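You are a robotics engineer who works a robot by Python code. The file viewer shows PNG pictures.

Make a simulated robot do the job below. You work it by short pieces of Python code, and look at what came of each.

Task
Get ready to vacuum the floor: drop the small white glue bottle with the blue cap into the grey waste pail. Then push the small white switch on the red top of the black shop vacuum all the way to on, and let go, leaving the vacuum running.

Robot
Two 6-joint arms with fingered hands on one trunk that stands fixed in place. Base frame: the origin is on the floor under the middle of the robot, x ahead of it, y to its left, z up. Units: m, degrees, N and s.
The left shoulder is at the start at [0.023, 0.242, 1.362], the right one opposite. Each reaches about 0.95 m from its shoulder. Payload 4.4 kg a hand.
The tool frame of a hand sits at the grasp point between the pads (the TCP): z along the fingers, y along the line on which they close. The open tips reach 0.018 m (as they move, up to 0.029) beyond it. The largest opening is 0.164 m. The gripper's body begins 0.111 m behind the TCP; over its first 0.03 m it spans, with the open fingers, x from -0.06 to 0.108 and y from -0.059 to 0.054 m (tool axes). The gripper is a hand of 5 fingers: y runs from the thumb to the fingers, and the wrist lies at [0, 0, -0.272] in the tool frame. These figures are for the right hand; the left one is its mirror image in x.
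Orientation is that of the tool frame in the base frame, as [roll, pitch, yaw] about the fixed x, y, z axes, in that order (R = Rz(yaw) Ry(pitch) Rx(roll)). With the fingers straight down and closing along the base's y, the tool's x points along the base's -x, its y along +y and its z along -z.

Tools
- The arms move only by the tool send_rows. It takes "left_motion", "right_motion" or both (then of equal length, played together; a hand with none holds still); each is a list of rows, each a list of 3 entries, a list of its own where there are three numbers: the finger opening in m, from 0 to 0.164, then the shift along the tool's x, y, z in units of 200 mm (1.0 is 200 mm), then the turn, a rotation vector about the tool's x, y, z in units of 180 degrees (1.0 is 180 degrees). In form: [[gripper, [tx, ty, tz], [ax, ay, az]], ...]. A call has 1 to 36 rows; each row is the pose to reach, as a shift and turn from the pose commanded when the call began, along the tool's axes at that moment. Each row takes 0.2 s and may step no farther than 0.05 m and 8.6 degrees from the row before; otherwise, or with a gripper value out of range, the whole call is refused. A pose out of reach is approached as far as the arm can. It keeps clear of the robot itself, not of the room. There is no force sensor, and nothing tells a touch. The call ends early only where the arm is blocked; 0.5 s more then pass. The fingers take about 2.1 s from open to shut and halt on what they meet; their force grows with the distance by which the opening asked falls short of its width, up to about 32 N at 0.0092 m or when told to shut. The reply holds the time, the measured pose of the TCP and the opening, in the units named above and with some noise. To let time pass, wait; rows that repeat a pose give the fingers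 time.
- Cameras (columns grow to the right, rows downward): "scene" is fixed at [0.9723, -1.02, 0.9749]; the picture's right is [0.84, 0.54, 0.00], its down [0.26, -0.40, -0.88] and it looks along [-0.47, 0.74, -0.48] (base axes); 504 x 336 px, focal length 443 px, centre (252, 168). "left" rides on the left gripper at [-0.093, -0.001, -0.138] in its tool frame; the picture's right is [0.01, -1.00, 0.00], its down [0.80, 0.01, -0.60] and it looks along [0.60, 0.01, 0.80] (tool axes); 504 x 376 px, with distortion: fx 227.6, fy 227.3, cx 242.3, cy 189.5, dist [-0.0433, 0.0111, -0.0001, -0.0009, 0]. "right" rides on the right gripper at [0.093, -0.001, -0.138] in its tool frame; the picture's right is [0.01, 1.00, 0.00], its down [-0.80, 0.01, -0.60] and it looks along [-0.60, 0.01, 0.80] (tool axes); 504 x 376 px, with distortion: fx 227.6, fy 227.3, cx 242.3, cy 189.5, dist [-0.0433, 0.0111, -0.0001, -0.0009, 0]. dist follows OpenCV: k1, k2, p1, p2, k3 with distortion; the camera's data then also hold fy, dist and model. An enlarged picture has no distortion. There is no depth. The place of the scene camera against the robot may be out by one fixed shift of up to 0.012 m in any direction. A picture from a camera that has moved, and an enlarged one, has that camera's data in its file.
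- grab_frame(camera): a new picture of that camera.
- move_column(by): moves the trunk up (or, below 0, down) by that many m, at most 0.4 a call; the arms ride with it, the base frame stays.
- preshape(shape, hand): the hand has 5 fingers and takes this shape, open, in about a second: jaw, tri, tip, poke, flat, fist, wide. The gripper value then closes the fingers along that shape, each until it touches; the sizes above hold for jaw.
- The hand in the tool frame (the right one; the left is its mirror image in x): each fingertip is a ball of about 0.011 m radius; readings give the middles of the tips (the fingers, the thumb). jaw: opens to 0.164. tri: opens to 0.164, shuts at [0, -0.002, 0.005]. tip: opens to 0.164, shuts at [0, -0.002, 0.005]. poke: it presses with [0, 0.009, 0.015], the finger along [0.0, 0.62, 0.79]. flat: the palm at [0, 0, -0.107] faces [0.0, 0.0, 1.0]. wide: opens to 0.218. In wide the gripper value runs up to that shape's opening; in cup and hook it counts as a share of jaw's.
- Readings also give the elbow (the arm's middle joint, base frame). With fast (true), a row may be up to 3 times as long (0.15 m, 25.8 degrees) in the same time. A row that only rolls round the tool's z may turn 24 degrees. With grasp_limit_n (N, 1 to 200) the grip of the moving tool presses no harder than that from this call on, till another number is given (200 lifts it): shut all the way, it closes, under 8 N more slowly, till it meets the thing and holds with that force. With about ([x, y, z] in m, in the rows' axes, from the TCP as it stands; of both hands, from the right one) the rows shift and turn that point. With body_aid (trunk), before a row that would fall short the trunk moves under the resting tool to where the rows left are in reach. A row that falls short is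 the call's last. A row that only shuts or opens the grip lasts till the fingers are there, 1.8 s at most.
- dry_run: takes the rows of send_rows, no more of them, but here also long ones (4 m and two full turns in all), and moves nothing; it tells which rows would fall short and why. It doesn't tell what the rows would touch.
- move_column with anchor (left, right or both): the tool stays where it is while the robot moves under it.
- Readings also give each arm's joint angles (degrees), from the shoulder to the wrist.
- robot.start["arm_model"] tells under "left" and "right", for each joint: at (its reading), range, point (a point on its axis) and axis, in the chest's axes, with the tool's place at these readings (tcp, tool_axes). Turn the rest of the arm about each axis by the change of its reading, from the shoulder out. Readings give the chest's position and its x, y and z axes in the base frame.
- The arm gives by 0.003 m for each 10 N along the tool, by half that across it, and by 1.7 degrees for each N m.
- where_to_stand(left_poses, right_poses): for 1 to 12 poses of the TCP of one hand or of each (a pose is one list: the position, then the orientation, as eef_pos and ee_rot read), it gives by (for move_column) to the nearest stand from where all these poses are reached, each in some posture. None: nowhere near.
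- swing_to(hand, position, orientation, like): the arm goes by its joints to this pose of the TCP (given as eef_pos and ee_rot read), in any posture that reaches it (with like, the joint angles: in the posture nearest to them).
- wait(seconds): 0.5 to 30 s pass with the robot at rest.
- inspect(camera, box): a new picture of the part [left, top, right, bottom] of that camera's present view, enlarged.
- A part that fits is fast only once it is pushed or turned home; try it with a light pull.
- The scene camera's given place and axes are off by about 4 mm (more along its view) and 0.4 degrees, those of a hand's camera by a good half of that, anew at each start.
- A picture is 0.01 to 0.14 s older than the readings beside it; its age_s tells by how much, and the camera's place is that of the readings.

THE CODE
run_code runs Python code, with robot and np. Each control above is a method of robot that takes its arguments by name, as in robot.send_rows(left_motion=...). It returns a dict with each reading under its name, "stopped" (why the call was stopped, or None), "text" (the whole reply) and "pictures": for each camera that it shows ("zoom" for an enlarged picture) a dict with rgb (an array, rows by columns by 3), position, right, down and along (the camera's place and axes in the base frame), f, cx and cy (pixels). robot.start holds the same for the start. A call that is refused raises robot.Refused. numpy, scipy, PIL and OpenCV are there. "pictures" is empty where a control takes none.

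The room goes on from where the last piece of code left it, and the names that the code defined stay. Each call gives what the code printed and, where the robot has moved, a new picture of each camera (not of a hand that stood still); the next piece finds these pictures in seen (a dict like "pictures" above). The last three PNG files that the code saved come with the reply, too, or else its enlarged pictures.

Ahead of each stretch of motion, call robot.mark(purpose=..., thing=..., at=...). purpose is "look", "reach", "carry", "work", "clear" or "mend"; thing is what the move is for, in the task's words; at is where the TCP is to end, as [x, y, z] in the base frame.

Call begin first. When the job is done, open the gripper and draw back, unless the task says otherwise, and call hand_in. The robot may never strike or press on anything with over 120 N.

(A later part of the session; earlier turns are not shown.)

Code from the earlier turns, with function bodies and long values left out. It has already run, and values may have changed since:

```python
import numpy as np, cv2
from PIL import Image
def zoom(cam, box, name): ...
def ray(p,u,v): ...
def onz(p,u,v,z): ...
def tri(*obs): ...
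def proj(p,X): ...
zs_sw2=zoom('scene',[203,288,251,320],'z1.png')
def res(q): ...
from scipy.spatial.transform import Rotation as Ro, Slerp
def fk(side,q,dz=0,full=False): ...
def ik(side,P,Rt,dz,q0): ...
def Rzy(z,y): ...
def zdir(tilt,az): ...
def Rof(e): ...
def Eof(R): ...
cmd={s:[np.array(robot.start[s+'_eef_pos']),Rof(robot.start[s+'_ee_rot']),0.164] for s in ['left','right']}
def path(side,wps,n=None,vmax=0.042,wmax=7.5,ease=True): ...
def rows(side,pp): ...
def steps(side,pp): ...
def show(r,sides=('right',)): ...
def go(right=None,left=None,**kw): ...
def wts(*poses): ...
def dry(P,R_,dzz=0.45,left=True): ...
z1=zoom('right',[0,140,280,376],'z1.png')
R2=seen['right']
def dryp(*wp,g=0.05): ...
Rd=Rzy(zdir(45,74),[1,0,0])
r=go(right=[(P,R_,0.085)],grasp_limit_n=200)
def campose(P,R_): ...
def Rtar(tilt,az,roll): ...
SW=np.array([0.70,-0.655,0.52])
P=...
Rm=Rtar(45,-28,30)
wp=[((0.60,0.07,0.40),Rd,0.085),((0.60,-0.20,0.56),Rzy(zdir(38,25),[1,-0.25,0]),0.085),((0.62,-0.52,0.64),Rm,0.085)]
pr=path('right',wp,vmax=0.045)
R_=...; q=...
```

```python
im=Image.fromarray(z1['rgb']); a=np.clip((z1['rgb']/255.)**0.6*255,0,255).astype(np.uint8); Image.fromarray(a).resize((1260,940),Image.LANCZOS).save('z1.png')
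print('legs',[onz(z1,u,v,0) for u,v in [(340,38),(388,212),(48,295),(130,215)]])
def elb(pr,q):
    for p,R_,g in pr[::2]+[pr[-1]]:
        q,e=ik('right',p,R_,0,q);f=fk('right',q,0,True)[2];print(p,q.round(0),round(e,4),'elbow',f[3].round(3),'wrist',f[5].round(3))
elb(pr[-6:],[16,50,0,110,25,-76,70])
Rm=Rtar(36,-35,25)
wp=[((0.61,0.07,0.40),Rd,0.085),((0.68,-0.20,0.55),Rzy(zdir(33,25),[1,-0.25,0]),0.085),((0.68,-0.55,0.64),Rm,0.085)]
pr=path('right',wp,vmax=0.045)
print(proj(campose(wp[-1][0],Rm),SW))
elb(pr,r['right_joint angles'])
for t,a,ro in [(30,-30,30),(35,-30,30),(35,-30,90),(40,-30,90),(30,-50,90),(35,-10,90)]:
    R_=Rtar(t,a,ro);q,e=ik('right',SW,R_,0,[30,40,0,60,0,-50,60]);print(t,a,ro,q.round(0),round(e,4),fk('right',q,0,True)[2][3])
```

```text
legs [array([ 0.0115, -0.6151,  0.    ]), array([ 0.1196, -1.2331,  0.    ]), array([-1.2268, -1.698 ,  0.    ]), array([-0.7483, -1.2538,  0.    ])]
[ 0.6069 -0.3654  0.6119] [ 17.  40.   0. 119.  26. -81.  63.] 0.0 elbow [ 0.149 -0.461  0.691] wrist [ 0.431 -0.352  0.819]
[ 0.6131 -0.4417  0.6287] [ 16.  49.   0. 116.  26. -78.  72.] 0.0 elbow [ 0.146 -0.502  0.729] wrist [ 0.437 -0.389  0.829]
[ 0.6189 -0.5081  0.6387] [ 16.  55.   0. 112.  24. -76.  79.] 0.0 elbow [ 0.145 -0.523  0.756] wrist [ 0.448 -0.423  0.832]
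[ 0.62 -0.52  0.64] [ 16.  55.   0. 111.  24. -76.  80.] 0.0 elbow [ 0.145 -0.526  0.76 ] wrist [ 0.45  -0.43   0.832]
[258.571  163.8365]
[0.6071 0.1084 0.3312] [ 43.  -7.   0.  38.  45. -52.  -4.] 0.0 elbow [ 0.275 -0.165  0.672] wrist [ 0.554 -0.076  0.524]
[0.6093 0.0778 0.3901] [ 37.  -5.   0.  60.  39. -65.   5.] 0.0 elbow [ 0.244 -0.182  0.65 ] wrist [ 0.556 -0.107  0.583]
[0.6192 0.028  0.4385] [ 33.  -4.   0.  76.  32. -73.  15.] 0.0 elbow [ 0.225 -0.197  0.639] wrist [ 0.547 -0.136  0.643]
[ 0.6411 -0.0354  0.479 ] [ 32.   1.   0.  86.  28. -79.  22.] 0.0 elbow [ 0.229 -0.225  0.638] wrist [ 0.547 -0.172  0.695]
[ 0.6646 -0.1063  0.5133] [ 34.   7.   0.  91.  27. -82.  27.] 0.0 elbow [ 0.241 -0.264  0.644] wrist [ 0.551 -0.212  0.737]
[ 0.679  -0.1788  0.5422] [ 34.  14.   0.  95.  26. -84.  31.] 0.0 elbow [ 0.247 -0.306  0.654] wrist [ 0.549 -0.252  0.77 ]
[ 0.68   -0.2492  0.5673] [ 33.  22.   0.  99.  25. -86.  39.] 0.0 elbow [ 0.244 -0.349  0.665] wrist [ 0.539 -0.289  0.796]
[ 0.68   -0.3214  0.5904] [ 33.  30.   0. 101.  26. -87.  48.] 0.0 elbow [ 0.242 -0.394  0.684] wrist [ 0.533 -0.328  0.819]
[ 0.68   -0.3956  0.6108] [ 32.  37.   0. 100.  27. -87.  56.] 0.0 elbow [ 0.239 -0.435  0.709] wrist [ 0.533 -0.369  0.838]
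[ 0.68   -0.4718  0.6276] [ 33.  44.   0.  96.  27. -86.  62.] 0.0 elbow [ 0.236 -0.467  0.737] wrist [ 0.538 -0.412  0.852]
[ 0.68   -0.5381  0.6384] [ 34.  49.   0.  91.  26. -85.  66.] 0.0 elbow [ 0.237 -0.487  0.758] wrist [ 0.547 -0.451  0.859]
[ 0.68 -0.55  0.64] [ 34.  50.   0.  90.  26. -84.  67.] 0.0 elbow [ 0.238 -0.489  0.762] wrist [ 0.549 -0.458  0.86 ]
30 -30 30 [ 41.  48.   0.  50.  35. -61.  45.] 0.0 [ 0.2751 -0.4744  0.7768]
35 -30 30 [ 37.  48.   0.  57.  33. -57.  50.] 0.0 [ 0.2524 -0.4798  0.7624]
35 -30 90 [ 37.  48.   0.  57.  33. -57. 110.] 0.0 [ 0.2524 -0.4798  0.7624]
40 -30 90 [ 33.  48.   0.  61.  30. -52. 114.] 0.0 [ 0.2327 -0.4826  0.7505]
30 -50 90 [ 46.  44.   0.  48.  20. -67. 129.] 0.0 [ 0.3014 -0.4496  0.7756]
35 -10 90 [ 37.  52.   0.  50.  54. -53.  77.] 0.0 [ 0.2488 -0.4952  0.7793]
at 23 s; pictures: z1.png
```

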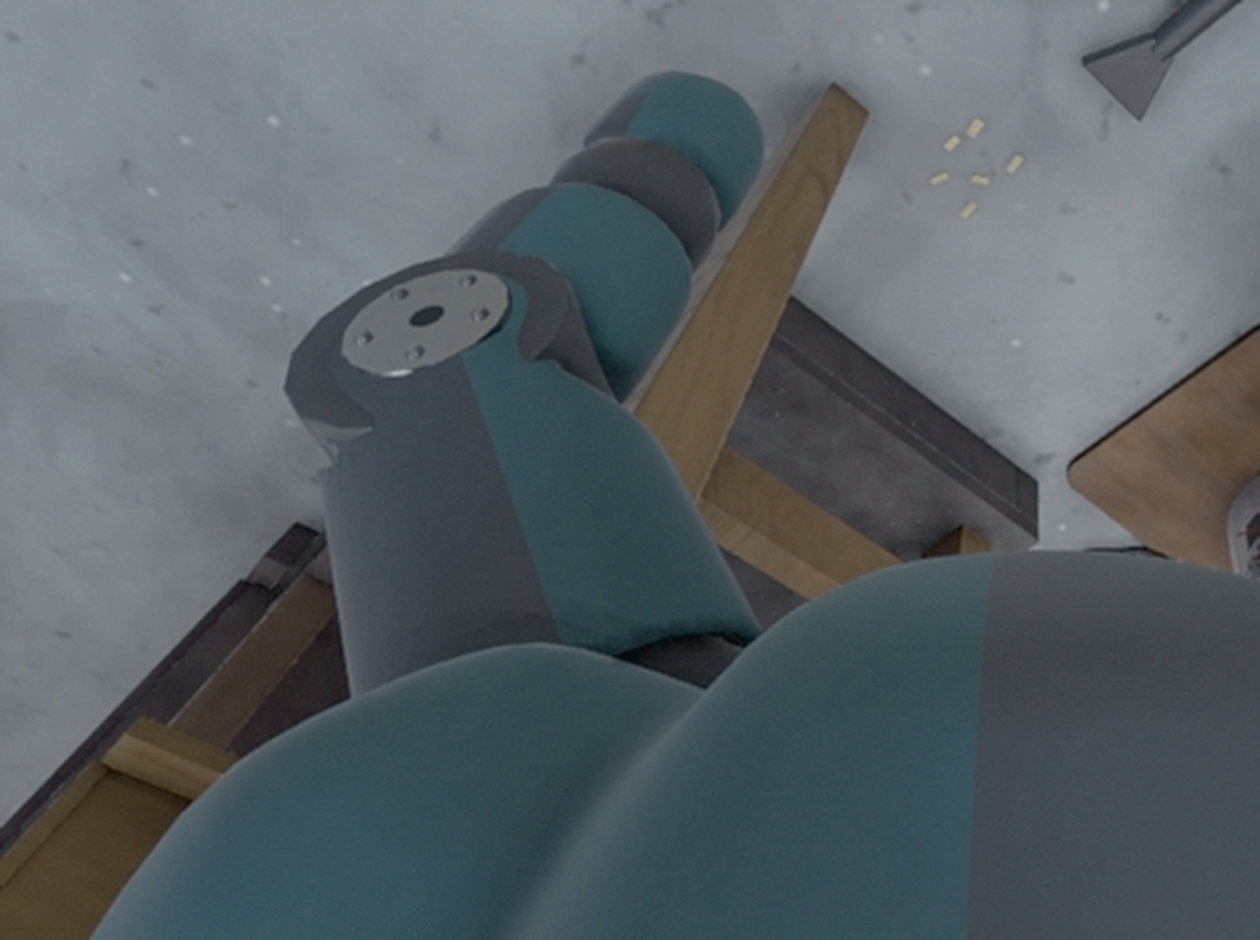

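```python
Rm=Rtar(36,-35,35)
wp=[((0.61,0.07,0.40),Rd,0.085),((0.68,-0.20,0.55),Rzy(zdir(33,25),[1,-0.25,0]),0.085),((0.68,-0.57,0.63),Rm,0.085)]
pr=path('right',wp,vmax=0.045)
print(steps('right',pr),proj(campose(wp[-1][0],Rm),SW))
t=robot.dry_run(right_motion=rows('right',pr))['text'];print(t)
if t.startswith('every'):
    robot.mark(purpose='reach',thing='small white switch on the shop vacuum',at=[0.68,-0.57,0.63])
    r=go(right=pr)
```

```text
(22, np.float64(0.042153481009031206), np.float64(5.488380333576564)) [259.7327 158.6293]
every row is in reach
right fingertips at the last pose, as now bent (base frame): [[0.731, -0.598, 0.666], [0.706, -0.61, 0.656], [0.683, -0.621, 0.647], [0.658, -0.633, 0.637], [0.669, -0.522, 0.602]]
t 28.6 stopped None trunk [-0.214, 0.528]
right [0.6809, -0.571, 0.6306] [149.1, -19.9, 25.4] grip 0.0843 q [32.2, 51.8, 0.0, 88.9, 27.8, -81.4, 76.6] elbow [0.2314, -0.5001, 0.7683]
  err [ 0.0009 -0.001   0.0006] [-0.0351 -0.2352 -0.1171]
at 29 s; pictures: scene, right
```

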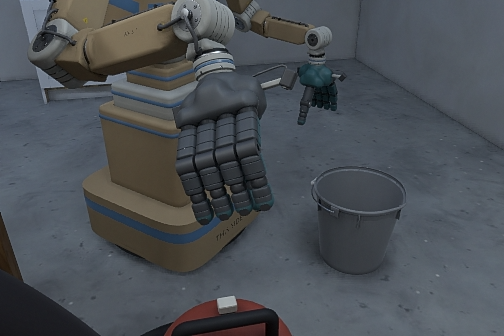

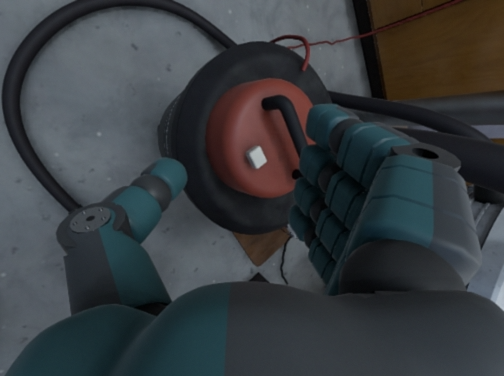

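```python
R3=seen['right']
def zoomb(cam,box,name,g=0.7,s=2):
    p=robot.inspect(camera=cam,box=box)['pictures']['zoom']
    a=np.clip((p['rgb']/255.)**g*255,0,255).astype(np.uint8)
    Image.fromarray(a).resize((a.shape[1]*s,a.shape[0]*s),Image.LANCZOS).save(name); return p
za=zoomb('right',[226,134,286,179],'z1.png')
zb=zoomb('right',[170,65,350,200],'z2.png')
zc=zoomb('scene',[197,284,257,324],'z3.png',g=0.6)
```

```text
at 29 s; pictures: z1.png, z2.png, z3.png
```

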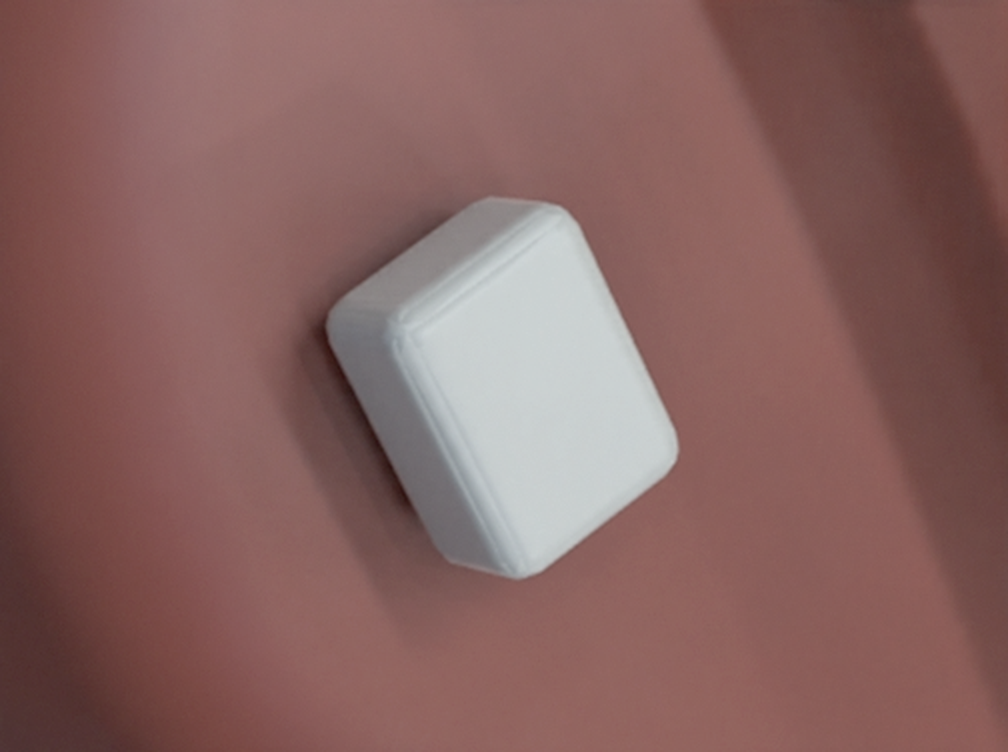

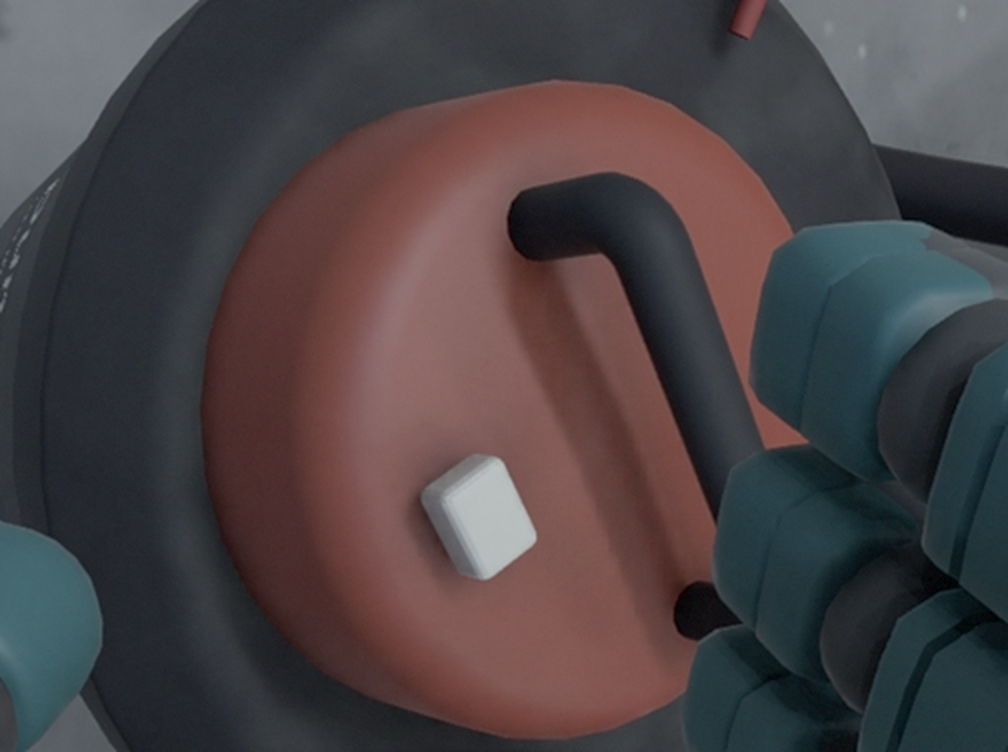

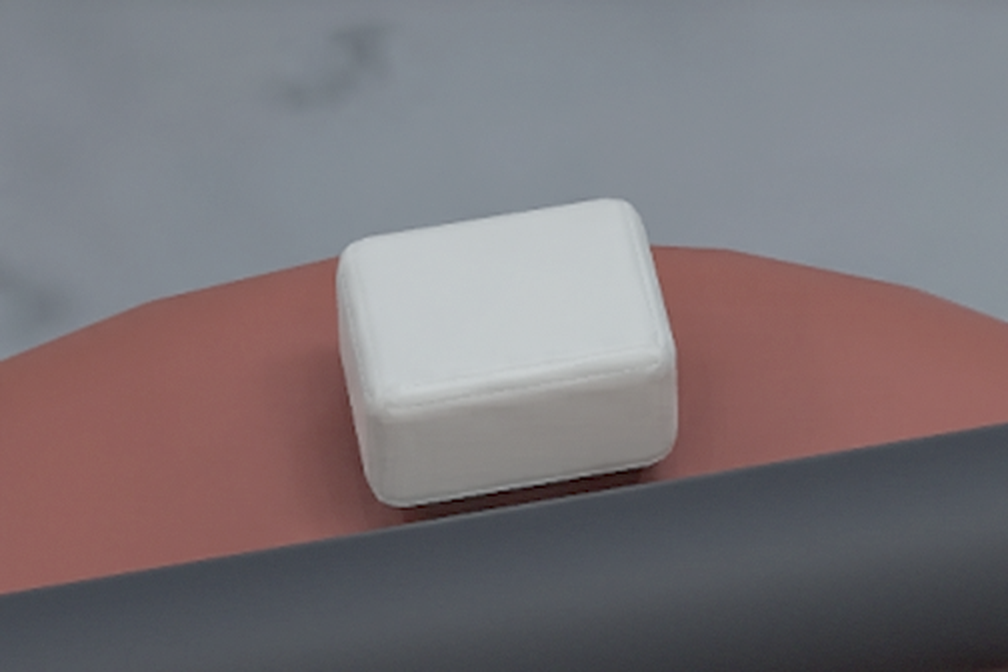

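```python
C={'A':((628,195),(398,325)),'B':((672,362),(568,205)),'C':((378,405),(683,460)),'D':((343,243),(522,582)),"B'":((675,460),(487,195))}
X={}
for k,(s_,h_) in C.items():
    X[k],e=tri((zc,s_[0]/2,s_[1]/2),(za,h_[0]/2,h_[1]/2));print(k,X[k],e)
n=np.cross(X['A']-X['C'],X['D']-X['B']);n/=np.linalg.norm(n);print('normal',n, 'centre',np.mean([X[k] for k in 'ABCD'],0))
print(np.linalg.norm(X['A']-X['B']),np.linalg.norm(X['B']-X['C']),X['B']-X["B'"])
# silhouette fit of a rounded box
def mask(p):
    a=p['rgb'].astype(float); 
    return a
def contour(p,thr):
    a=cv2.GaussianBlur(p['rgb'],(3,3),0).astype(float)
    m=((a[...,1]>thr)&(np.abs(a[...,0]-a[...,1])<14)).astype(np.uint8)
    n,lab,st,_=cv2.connectedComponentsWithStats(m); k=lab[a.shape[0]//2+15,a.shape[1]//2]
    c=max(cv2.findContours((lab==k).astype(np.uint8),cv2.RETR_EXTERNAL,cv2.CHAIN_APPROX_NONE)[0],key=len)[:,0]
    return c
ca=contour(za,60)
v=za['rgb'].copy();v[ca[:,1],ca[:,0]]=[0,255,0];Image.fromarray(v).resize((1008,752)).save('z1.png')
# handle and red top
zd=zoomb('scene',[150,270,300,336],'z2.png',g=0.6)
print(zb['position'],zb['along'])
```

```text
A [ 0.7025 -0.6399  0.5172] [0.002, 0.002]
B [ 0.7154 -0.653   0.5165] [0.0016, 0.0016]
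C [ 0.6979 -0.6698  0.5165] [0.0017, 0.0017]
D [ 0.6852 -0.657   0.5167] [0.0019, 0.0019]
B' [ 0.7153 -0.6526  0.505 ] [0.0017, 0.0017]
normal [ 0.0103 -0.0257  0.9996] centre [ 0.7003 -0.6549  0.5167]
0.018354484401812133 0.02426432006255886 [ 0.     -0.0004  0.0115]
[ 0.6926 -0.4844  0.7715] [-0.1214 -0.5185 -0.8464]
at 29 s; pictures: z1.png, z2.png
```

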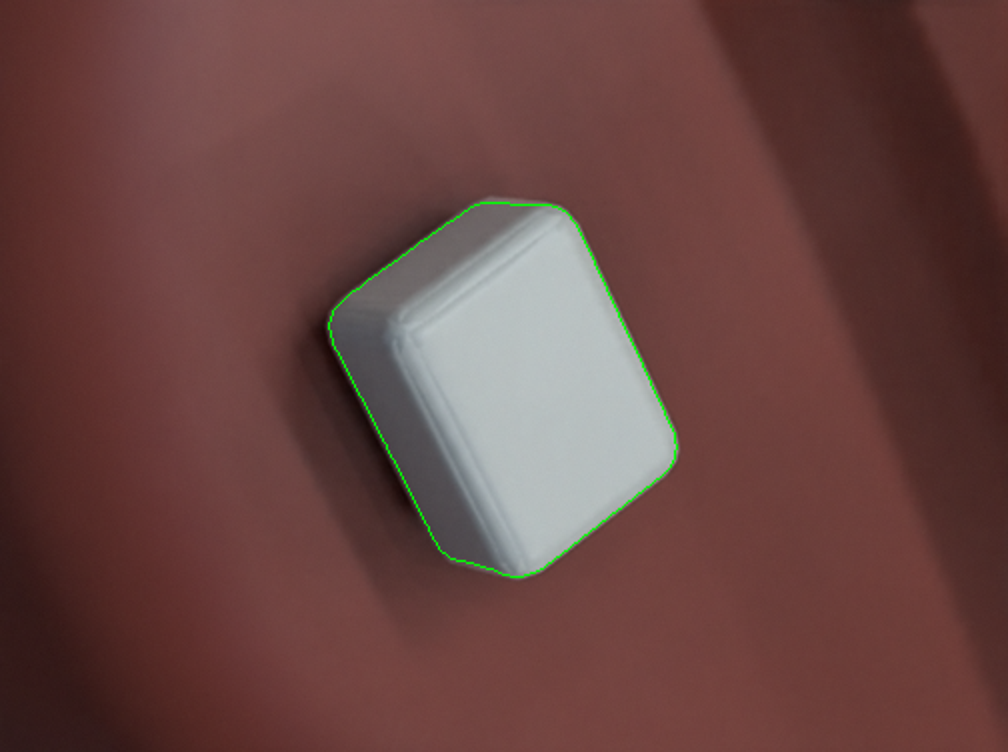

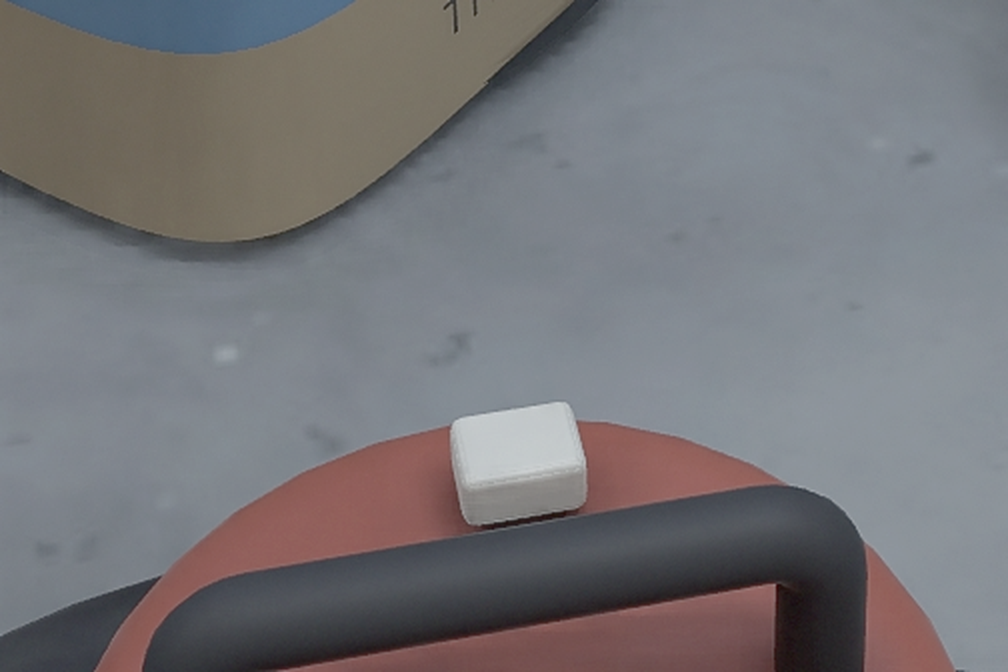

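```python
print('handle corner',tri((zd,800/2,530/2),(zb,635/2,212/2)))
for zz in [0.495,0.50,0.505]:
    f1=onz(zb,538/2,225/2,zz);f2=onz(zb,703/2,611/2,zz);m=(f1+f2)/2;u=(f1-f2)/np.linalg.norm(f1-f2)
    sw=onz(za,543/2,393/2,0.5167)
    print(zz,f1,f2,m,u,'sw along',(sw-m)@u,'across',(sw-m)@np.array([-u[1],u[0],0]), 'foot in scene',proj(zd,f1)*2)
print(sw)
ze=zoomb('right',[240,140,276,174],'z1.png',g=0.5)
a=za['rgb'].astype(float)[...,0]; a=np.clip((a-50)/(135-50),0,1)*255
Image.fromarray(a.astype(np.uint8)).resize((1008,752),Image.LANCZOS).save('z2.png')
zf=zoomb('scene',[213,302,243,322],'z3.png',g=0.5)
```

```text
handle corner (array([ 0.7723, -0.66  ,  0.5376]), [0.0031, 0.0031])
0.495 [ 0.7774 -0.6614  0.495 ] [ 0.6917 -0.7497  0.495 ] [ 0.7345 -0.7056  0.495 ] [0.6965 0.7176 0.    ] sw along 0.014483243700372524 across 0.059423539727333885 foot in scene [830.1245 702.9367]
0.5 [ 0.7758 -0.6582  0.5   ] [ 0.6917 -0.7449  0.5   ] [ 0.7338 -0.7016  0.5   ] [0.6965 0.7176 0.    ] sw along 0.012141493469748747 across 0.056094118086331336 foot in scene [832.1247 670.7407]
0.505 [ 0.7743 -0.655   0.505 ] [ 0.6917 -0.7401  0.505 ] [ 0.733  -0.6976  0.505 ] [0.6965 0.7176 0.    ] sw along 0.00979974323912497 across 0.05276469644532863 foot in scene [834.1199 638.6239]
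[ 0.702  -0.6538  0.5167]
at 29 s; pictures: z1.png, z2.png, z3.png
```

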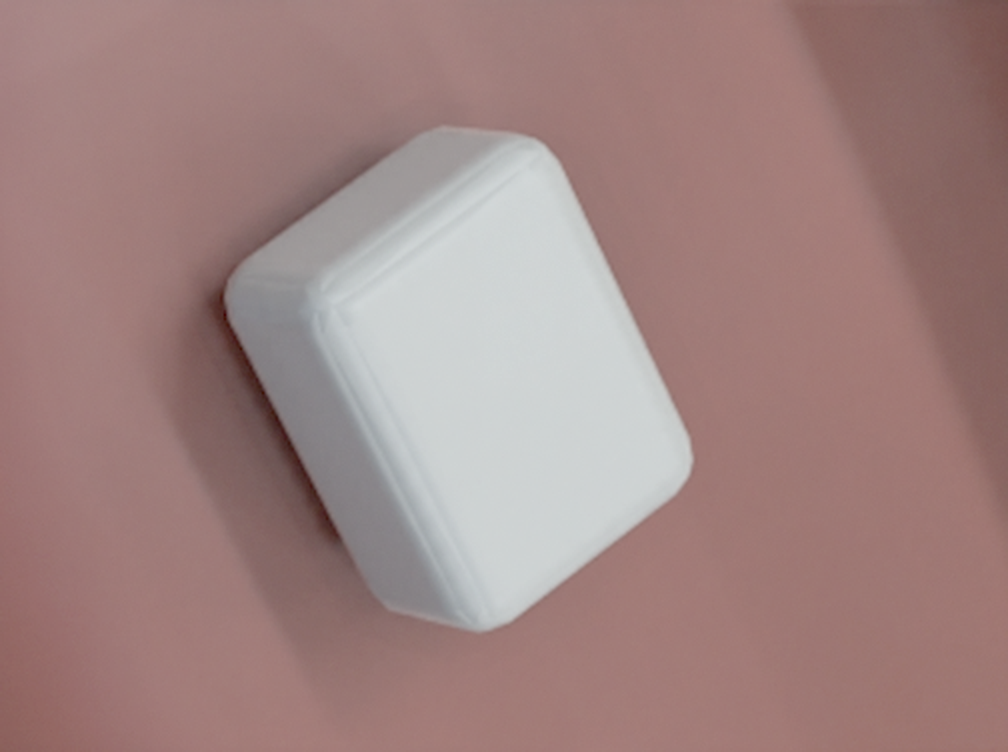

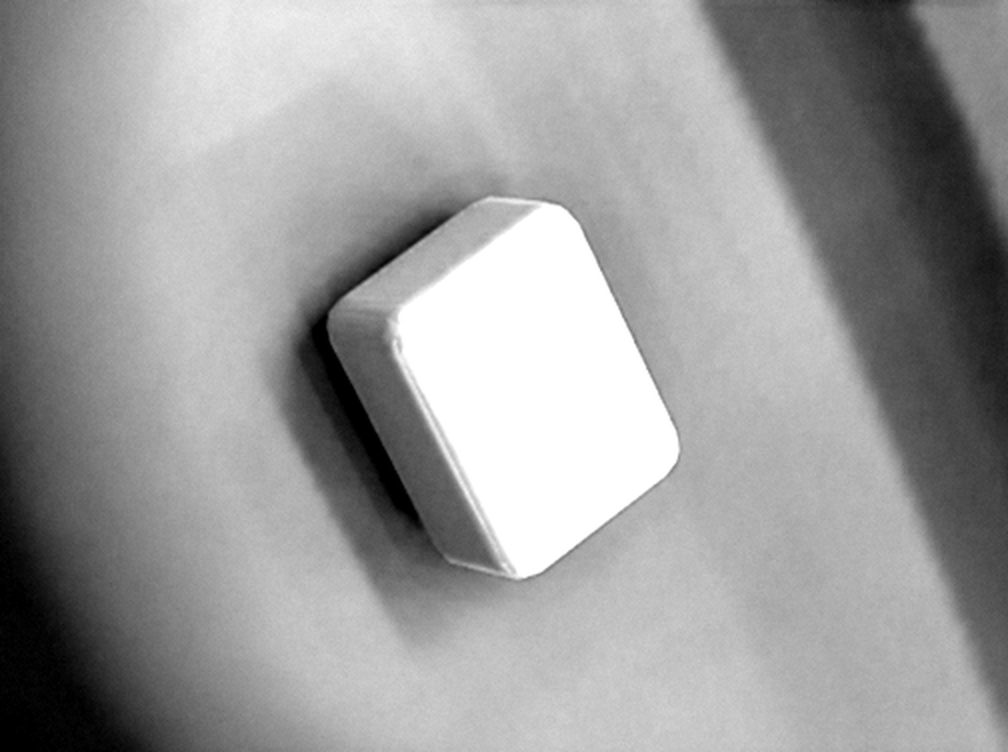

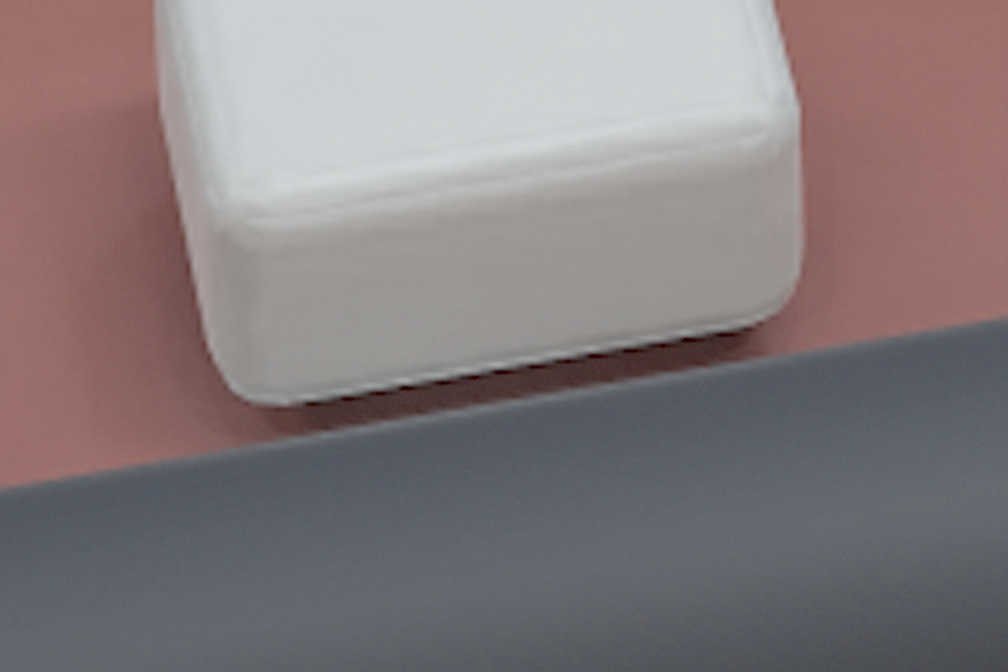

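```python
r=robot.preshape(shape='poke',hand='right')
print(r['text'])
```

```text
time_s: 30.2
left_eef_pos: [0.3306, 0.4205, 0.3611]
left_ee_rot: [179.9, -0.2, -179.9]
left_grip_width: 0.1637
left_shape: jaw
left_fingertips: [[-0.0429, 0.0932, 0.006], [-0.0138, 0.093, 0.0058], [0.0139, 0.0927, 0.0051], [0.0428, 0.093, 0.0071], [0.0, -0.0968, 0.003]]
left_joint angles: [-6.6, 36.1, 0.0, 107.9, 34.7, -86.8, 98.5]
left_elbow: [0.0044, 0.4507, 0.6788]
right_eef_pos: [0.6802, -0.5708, 0.6295]
right_ee_rot: [148.9, -19.9, 25.5]
right_grip_width: 0.0001
right_shape: poke
right_fingertips: [[0.0434, 0.0336, -0.0092], [0.0142, 0.034, -0.0086], [-0.0129, 0.0339, -0.0092], [-0.0433, 0.0335, -0.0086], [0.0, 0.0255, -0.0137]]
right_joint angles: [32.2, 51.8, 0.0, 88.9, 27.7, -81.4, 76.6]
right_elbow: [0.2314, -0.5001, 0.7683]
trunk travel left (down, up): [-0.214, 0.528]
chest position: [0.0561, 0.0001, 0.9604]
chest axes: [[0.9794, 0.0001, -0.202], [0.0, 1.0, 0.0006], [0.202, -0.0005, 0.9794]]
at 30 s; pictures: scene, right
```

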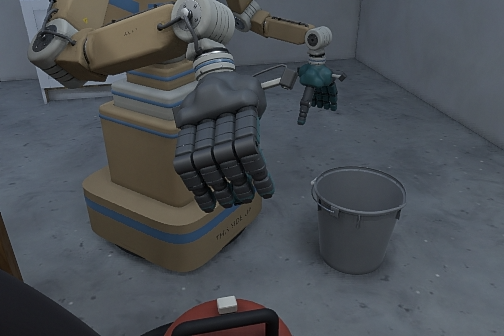

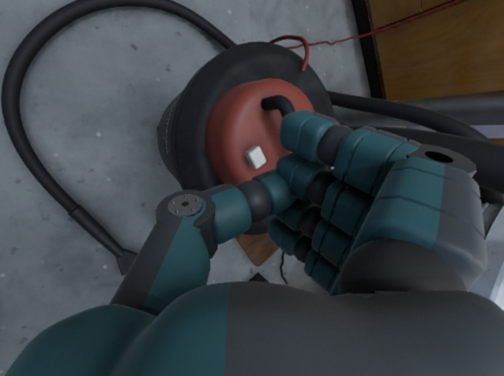

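```python
g=robot.grab_frame(camera='right');print(g['text'])
zoomb('right',[160,90,400,270],'z1.png',g=0.6)
zoomb('scene',[140,70,320,230],'z2.png',g=0.6);
```

```text
taken
at 30 s; pictures: z1.png, z2.png
```

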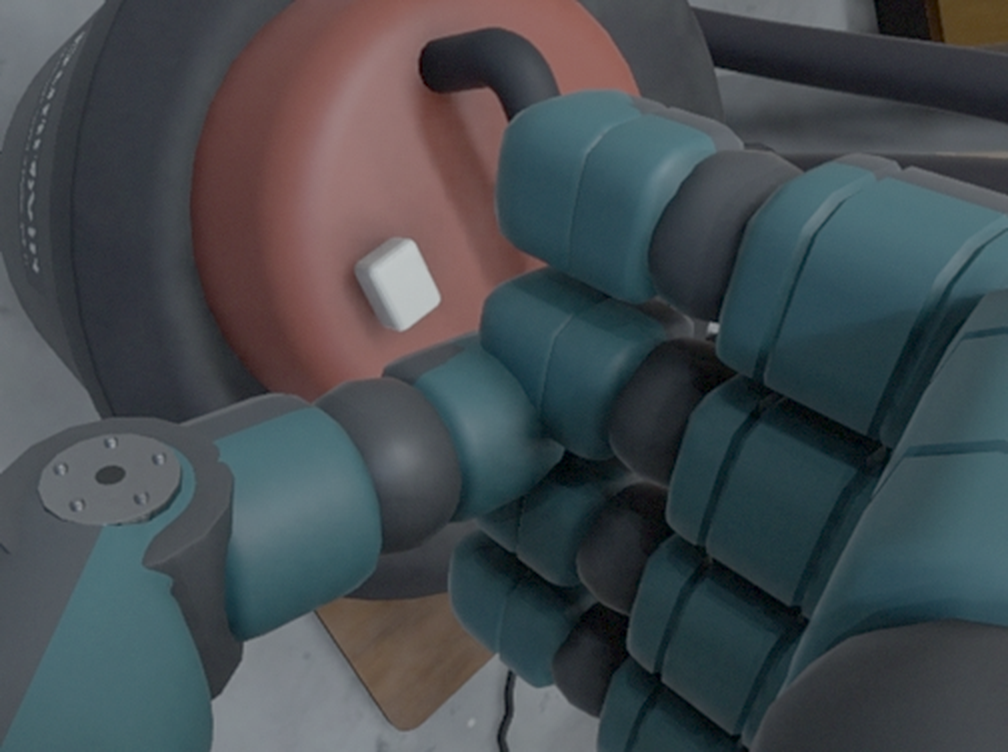

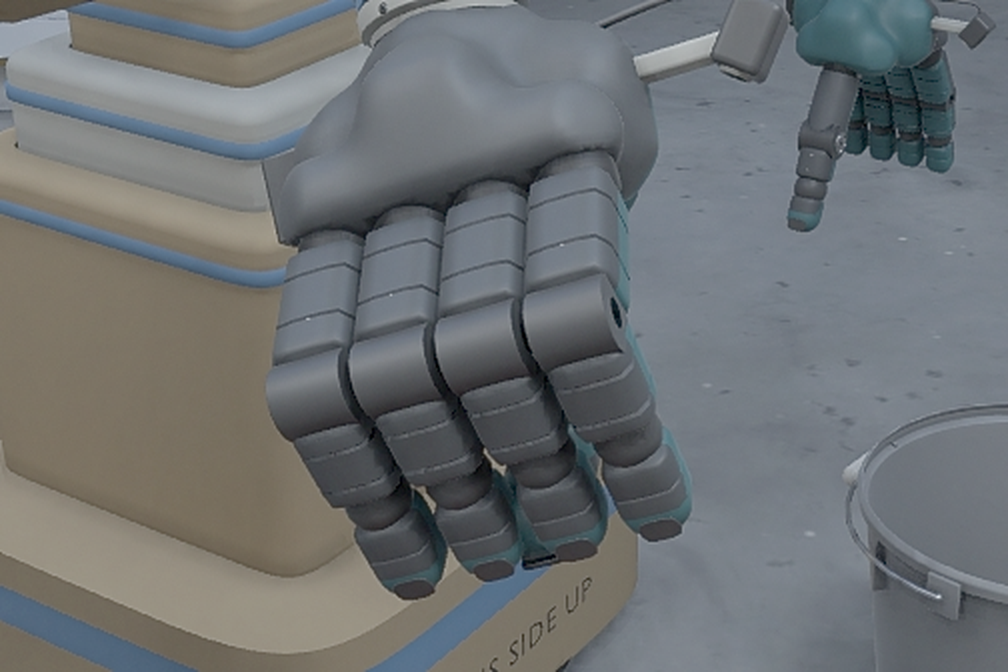

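```python
U=np.array([0.705,0.709,0]);U/=np.linalg.norm(U);V=np.array([U[1],-U[0],0])
SW=np.array([0.701,-0.654,0.517])
Rp=Rtar(33,np.degrees(np.arctan2(V[1],V[0])),0);print(Rp)
TB=np.array([0,0.002,0.006])
def tcp(ball,R_=None): 
    R_=Rp if R_ is None else R_
    return np.array(ball)-R_@TB
Ph=tcp(SW+0.032*U-0.002*V+[0,0,0.04])
pr=path('right',[(Ph,Rp,0.164)],vmax=0.025,wmax=6)
pr=[(p,R_,0.164) for p,R_,g in pr]
print(steps('right',pr),Ph)
t=robot.dry_run(right_motion=rows('right',pr+[(tcp(SW+0.03*U),Rp,0.164),(tcp(SW-0.01*U),Rp,0.164)]))['text'];print(t)
if t.startswith('every'):
    robot.mark(purpose='reach',thing='small white switch on the shop vacuum',at=tcp(SW+0.03*U).tolist())
    r=go(right=pr);print(r['right_fingertips'])
```

```text
[[ 0.7051  0.5947  0.3862]
 [ 0.7091 -0.5913 -0.384 ]
 [ 0.      0.5446 -0.8387]]
(8, np.float64(0.01619679616571846), np.float64(4.60046571710768)) [ 0.7186 -0.6264  0.5609]
every row is in reach
right fingertips at the last pose, as now bent (base frame): [[0.737, -0.642, 0.549], [0.717, -0.663, 0.549], [0.697, -0.683, 0.549], [0.676, -0.703, 0.549], [0.7, -0.666, 0.547]]
t 32.3 stopped None trunk [-0.214, 0.528]
right [0.7185, -0.6262, 0.5629] [147.2, -0.2, 45.3] grip 0.0001 q [43.0, 45.2, 0.0, 61.8, 20.3, -72.6, 39.2] elbow [0.2887, -0.46, 0.7651]
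  err [-0.0001  0.0002  0.002 ] [0.2828 0.0011 0.1383]
[[0.0425, 0.0313, -0.0132], [0.0133, 0.0324, -0.0126], [-0.0142, 0.0316, -0.0132], [-0.0428, 0.0318, -0.0133], [-0.001, 0.022, -0.016]]
at 32 s; pictures: scene, right
```

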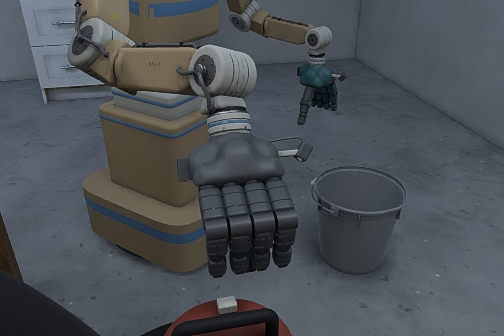

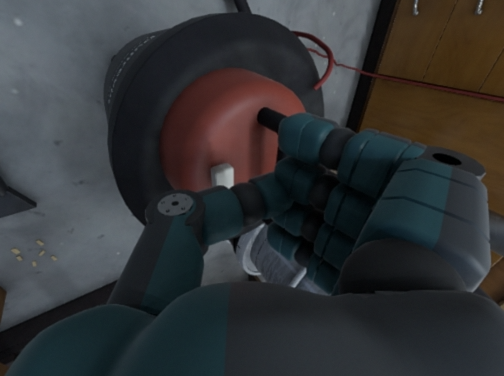

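```python
robot.mark(purpose='mend',thing='hand shape for the small white switch',at=cmd['right'][0].tolist())
r=robot.preshape(shape='jaw',hand='right');show(r);print(r['right_fingertips'])
zg=zoomb('right',[195,152,255,197],'z1.png')
zh=zoomb('scene',[197,284,257,324],'z2.png',g=0.6)
print(Rm.T@(np.array([0.669,-0.522,0.602])-[0.68,-0.57,0.63]),Rm.T@(np.array([0.706,-0.61,0.656])-[0.68,-0.57,0.63]))
```

```text
t 33.2 stopped None trunk [-0.214, 0.528]
right [0.7183, -0.6264, 0.5625] [147.1, -0.2, 45.2] grip 0.1605 q [42.9, 45.2, 0.0, 61.8, 20.3, -72.6, 39.3] elbow [0.2887, -0.46, 0.7651]
  err [-0.0003  0.      0.0016] [ 0.2124 -0.07    0.0381]
[[0.0431, 0.0874, 0.008], [0.014, 0.0871, 0.008], [-0.014, 0.0873, 0.0072], [-0.0424, 0.0871, 0.0085], [-0.0001, -0.0847, 0.0075]]
[ 0.0006 -0.0566  0.0012] [0.0147 0.0521 0.005 ]
at 33 s; pictures: scene, right, z1.png, z2.png
```

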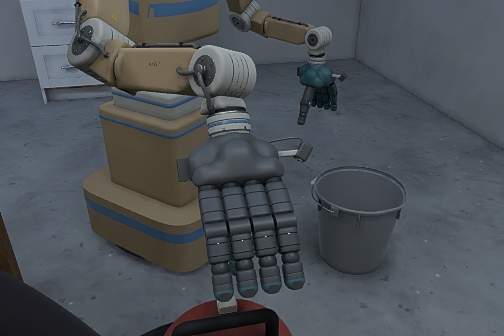

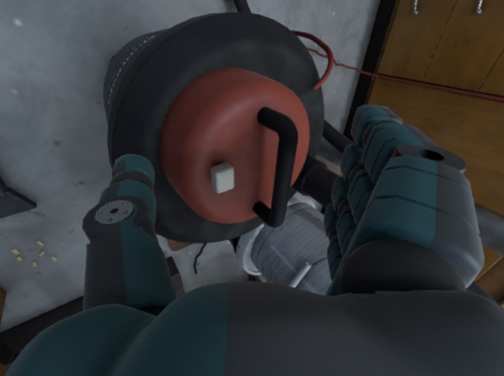

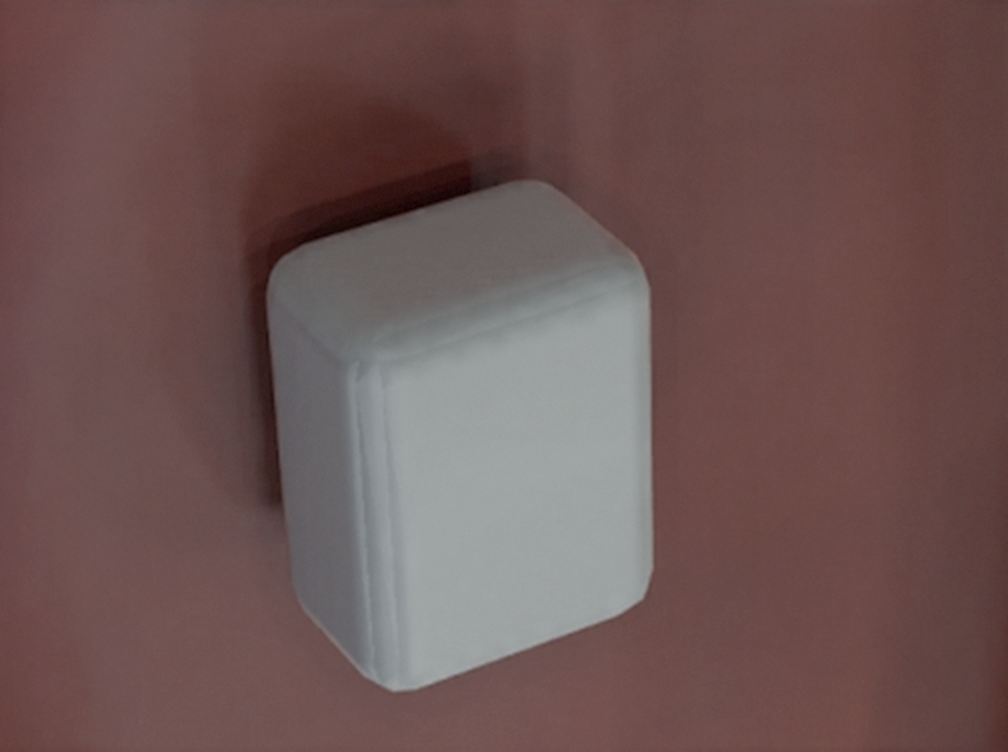

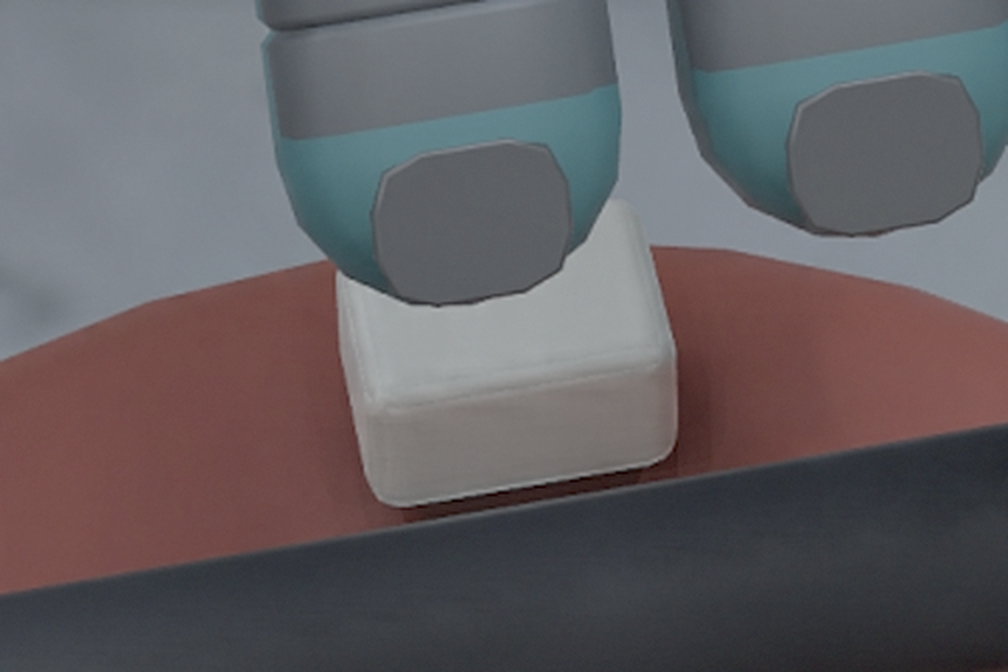

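```python
zi=zoomb('right',[170,95,350,230],'z1.png')
G={'A':(362,358),'B':(646,268),'C':(652,602),'D':(392,695)}
Xh={}
for k in 'ABCD':
    Xh[k],e=tri((za,C[k][1][0]/2,C[k][1][1]/2),(zg,G[k][0]/2,G[k][1]/2))
    X3,e3=tri((za,C[k][1][0]/2,C[k][1][1]/2),(zg,G[k][0]/2,G[k][1]/2),(zc,C[k][0][0]/2,C[k][0][1]/2))
    print(k,Xh[k],e,X3,e3)
print(np.mean(list(Xh.values()),0), Xh['A']-Xh['D'],Xh['B']-Xh['C'])
for P in [(0.74,-0.91,0.75),(0.66,-0.87,0.68),(0.58,-0.83,0.61),(0.5,-0.79,0.53)]: print(P,proj(seen['right'],P),proj(R3,P))
```

```text
A [ 0.7046 -0.6378  0.5196] [0.0006, 0.0006] [ 0.7033 -0.6401  0.5174] [0.0016, 0.0013, 0.0026]
B [ 0.7171 -0.6509  0.5192] [0.0007, 0.0007] [ 0.7162 -0.6533  0.5169] [0.0013, 0.0013, 0.0021]
C [ 0.7002 -0.6684  0.5183] [0.001, 0.001] [ 0.699  -0.6703  0.5169] [0.0015, 0.0017, 0.0024]
D [ 0.6876 -0.6562  0.5177] [0.001, 0.001] [ 0.6862 -0.6575  0.517 ] [0.0015, 0.0017, 0.0026]
[ 0.7024 -0.6533  0.5187] [0.017  0.0184 0.002 ] [0.0169 0.0175 0.0009]
(0.74, -0.91, 0.75) [488.7052 335.9163] [578.0556 193.8377]
(0.66, -0.87, 0.68) [380.4965 335.1663] [456.3817 237.5687]
(0.58, -0.83, 0.61) [288.6579 334.3861] [369.9965 269.7217]
(0.5, -0.79, 0.53) [207.1443 326.465 ] [299.3567 290.3044]
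at 33 s; pictures: z1.png
```

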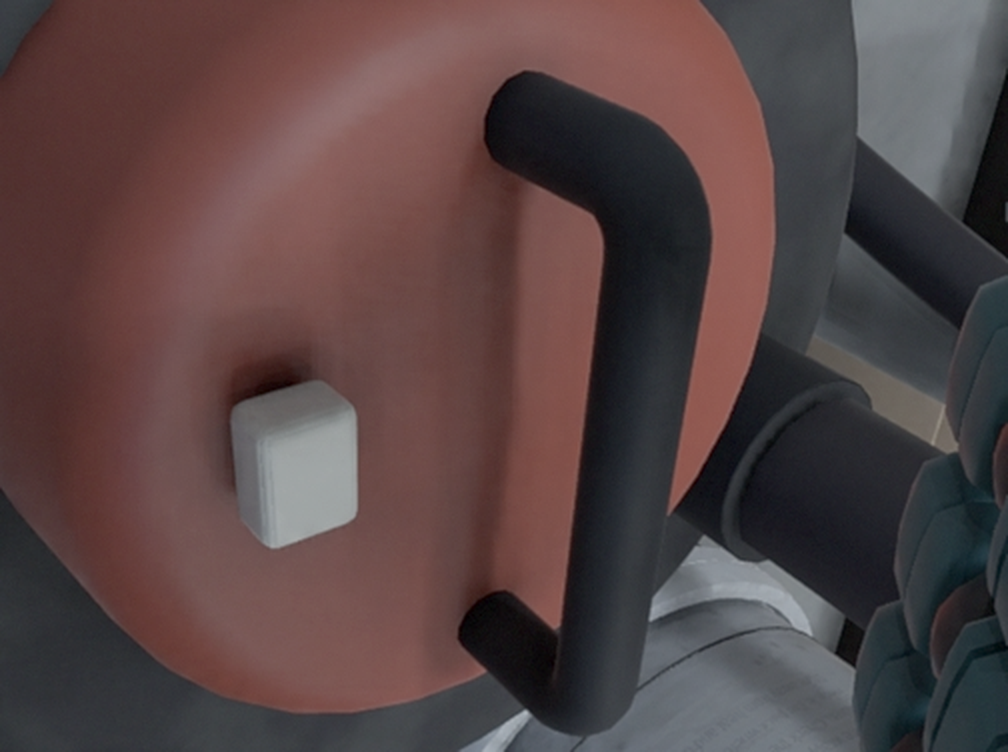

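```python
f1,e1=tri((zi,527/2,120/2),(zb,538/2,225/2));f2,e2=tri((zi,492/2,622/2),(zb,703/2,611/2));print(f1,e1,f2,e2)
m=(f1+f2)/2;u=(f1-f2);u[2]=0;u/=np.linalg.norm(u)
SW=np.mean(list(Xh.values()),0)
print('u',u,'along',(SW-m)@u,'across',(SW-m)@np.array([-u[1],u[0],0]),'height',SW[2]-m[2])
U=np.array([0.692,0.722,0]);U/=np.linalg.norm(U);V=np.array([U[1],-U[0],0])
SW=np.array([0.7022,-0.6537,0.518])
TB=np.array([0,-0.0566,0.0012])
for tl in [33,38,42]:
    Rp=Rtar(tl,np.degrees(np.arctan2(V[1],V[0])),0)
    print(tl,tcp(SW+0.03*U),[ik('right',tcp(SW+s*U),Rp,0,r['right_joint angles'])[0].round(0) for s in (0.03,-0.005)])
    print(robot.dry_run(right_motion=rows('right',[(tcp(SW+0.03*U),Rp,0.085),(tcp(SW-0.01*U),Rp,0.085)]))['text'].split('\n')[0])
```

```text
[ 0.7752 -0.6551  0.5056] [0.0011, 0.0011] [ 0.6921 -0.7431  0.5023] [0.0004, 0.0004]
u [0.6871 0.7266 0.    ] along 0.011744988985448906 across 0.05416872189579291 height 0.01476292293990944
33 [ 0.7568 -0.6644  0.5498] [array([ 59.,  43.,   0.,  28.,  19., -56.,  27.]), array([ 54.,  46.,   0.,  35.,  23., -58.,  26.])]
every row is in reach
38 [ 0.7546 -0.6624  0.5538] [array([ 51.,  43.,   0.,  42.,  16., -57.,  33.]), array([ 47.,  46.,   0.,  46.,  20., -58.,  32.])]
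every row is in reach
42 [ 0.7527 -0.6606  0.5568] [array([ 47.,  43.,   0.,  49.,  13., -56.,  38.]), array([ 43.,  46.,   0.,  52.,  17., -56.,  37.])]
every row is in reach
at 33 s; pictures: scene
```

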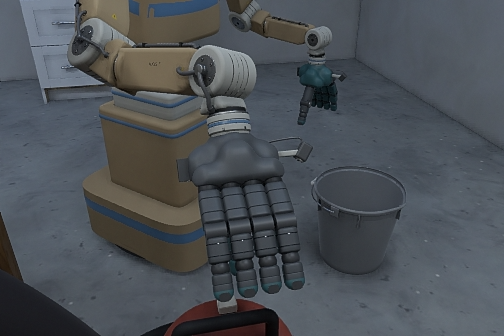

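```python
Rp=Rtar(38,np.degrees(np.arctan2(V[1],V[0])),0)
cmd['right'][2]=0.164
pr=path('right',[(tcp(SW+0.032*U+[0,0,0.018]),Rp,0.085)],n=7)
pr=[(p,R_,max(0.085,0.164-0.016*(i+1))) for i,(p,R_,g) in enumerate(pr)]
pr+=[(tcp(SW+0.032*U+[0,0,h]),Rp,0.085) for h in (0.011,0.004,0.0)]
pr[0]=(pr[0][0]+[0,0,0.003],)+pr[0][1:];pr[1]=(pr[1][0]+[0,0,0.004],)+pr[1][1:];pr[2]=(pr[2][0]+[0,0,0.004],)+pr[2][1:]
print(steps('right',pr))
robot.mark(purpose='reach',thing='small white switch on the shop vacuum',at=pr[-1][0].tolist())
r=go(right=pr)
def thumb(r): return np.array(r['right_eef_pos'])+Rof(r['right_ee_rot'])@np.array(r['right_fingertips'][4])
d=thumb(r)-SW;print(r['right_fingertips'],'thumb U,V,z',d@U,d@V,d[2])
print(proj(r['pictures']['right'],SW),proj(r['pictures']['right'],thumb(r)))
u0,v0=proj(r['pictures']['right'],SW)
zj=zoomb('right',[int(u0-50),int(v0-45),int(u0+50),int(v0+30)],'z1.png')
zk=zoomb('scene',[185,266,290,336],'z2.png',g=0.6)
```

```text
(10, np.float64(0.010405848054871176), np.float64(1.0219361279681294))
t 35.5 stopped None trunk [-0.214, 0.528]
right [0.7566, -0.6597, 0.5557] [142.0, 0.1, 46.3] grip 0.0854 q [49.7, 43.6, 0.0, 46.3, 16.1, -59.8, 34.6] elbow [0.3196, -0.443, 0.7872]
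  err [0.0006 0.0012 0.0019] [-0.0722  0.0691  0.0846]
[[0.043, 0.0541, 0.0066], [0.0145, 0.054, 0.0066], [-0.0144, 0.0536, 0.0066], [-0.043, 0.0538, 0.0069], [-0.0001, -0.0565, 0.0044]] thumb U,V,z 0.03308185363463193 0.0016121812391129231 -0.0005518878776360481
Traceback (most recent call last):
  File "code32", line 13, in <module>
    print(proj(r['pictures']['right'],SW),proj(r['pictures']['right'],thumb(r)))
               ~~~~~~~~~~~~~^^^^^^^^^
KeyError: 'right'
at 36 s; pictures: scene, right
```

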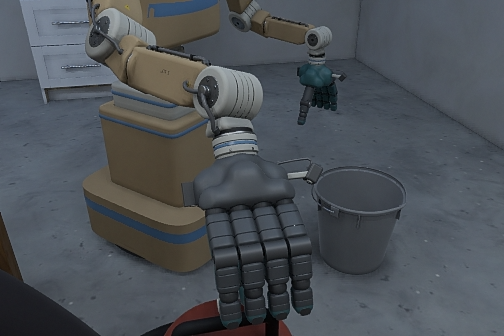

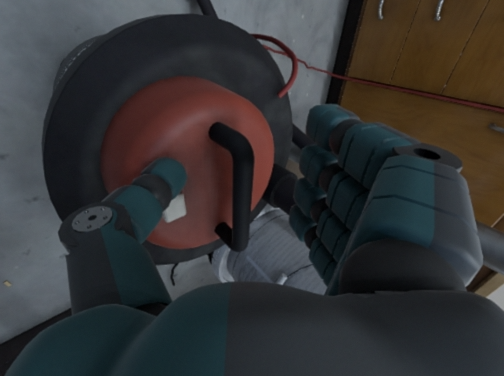

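```python
print(proj(seen['right'],SW),proj(seen['right'],thumb(r)))
zj=zoomb('right',[130,150,250,240],'z1.png')
for k in 'ABCD': print(k,proj(zj,Xh[k])*2)
print('f2',proj(zj,f2)*2)
zk=zoomb('scene',[165,266,300,336],'z2.png',g=0.6)
```

```text
[170.6598 208.2568] [164.6701 174.0593]
A [235.772  430.0474]
B [415.2051 362.8801]
C [445.2759 538.8562]
D [284.4867 606.2306]
f2 [749.8591 648.4453]
at 36 s; pictures: z1.png, z2.png
```

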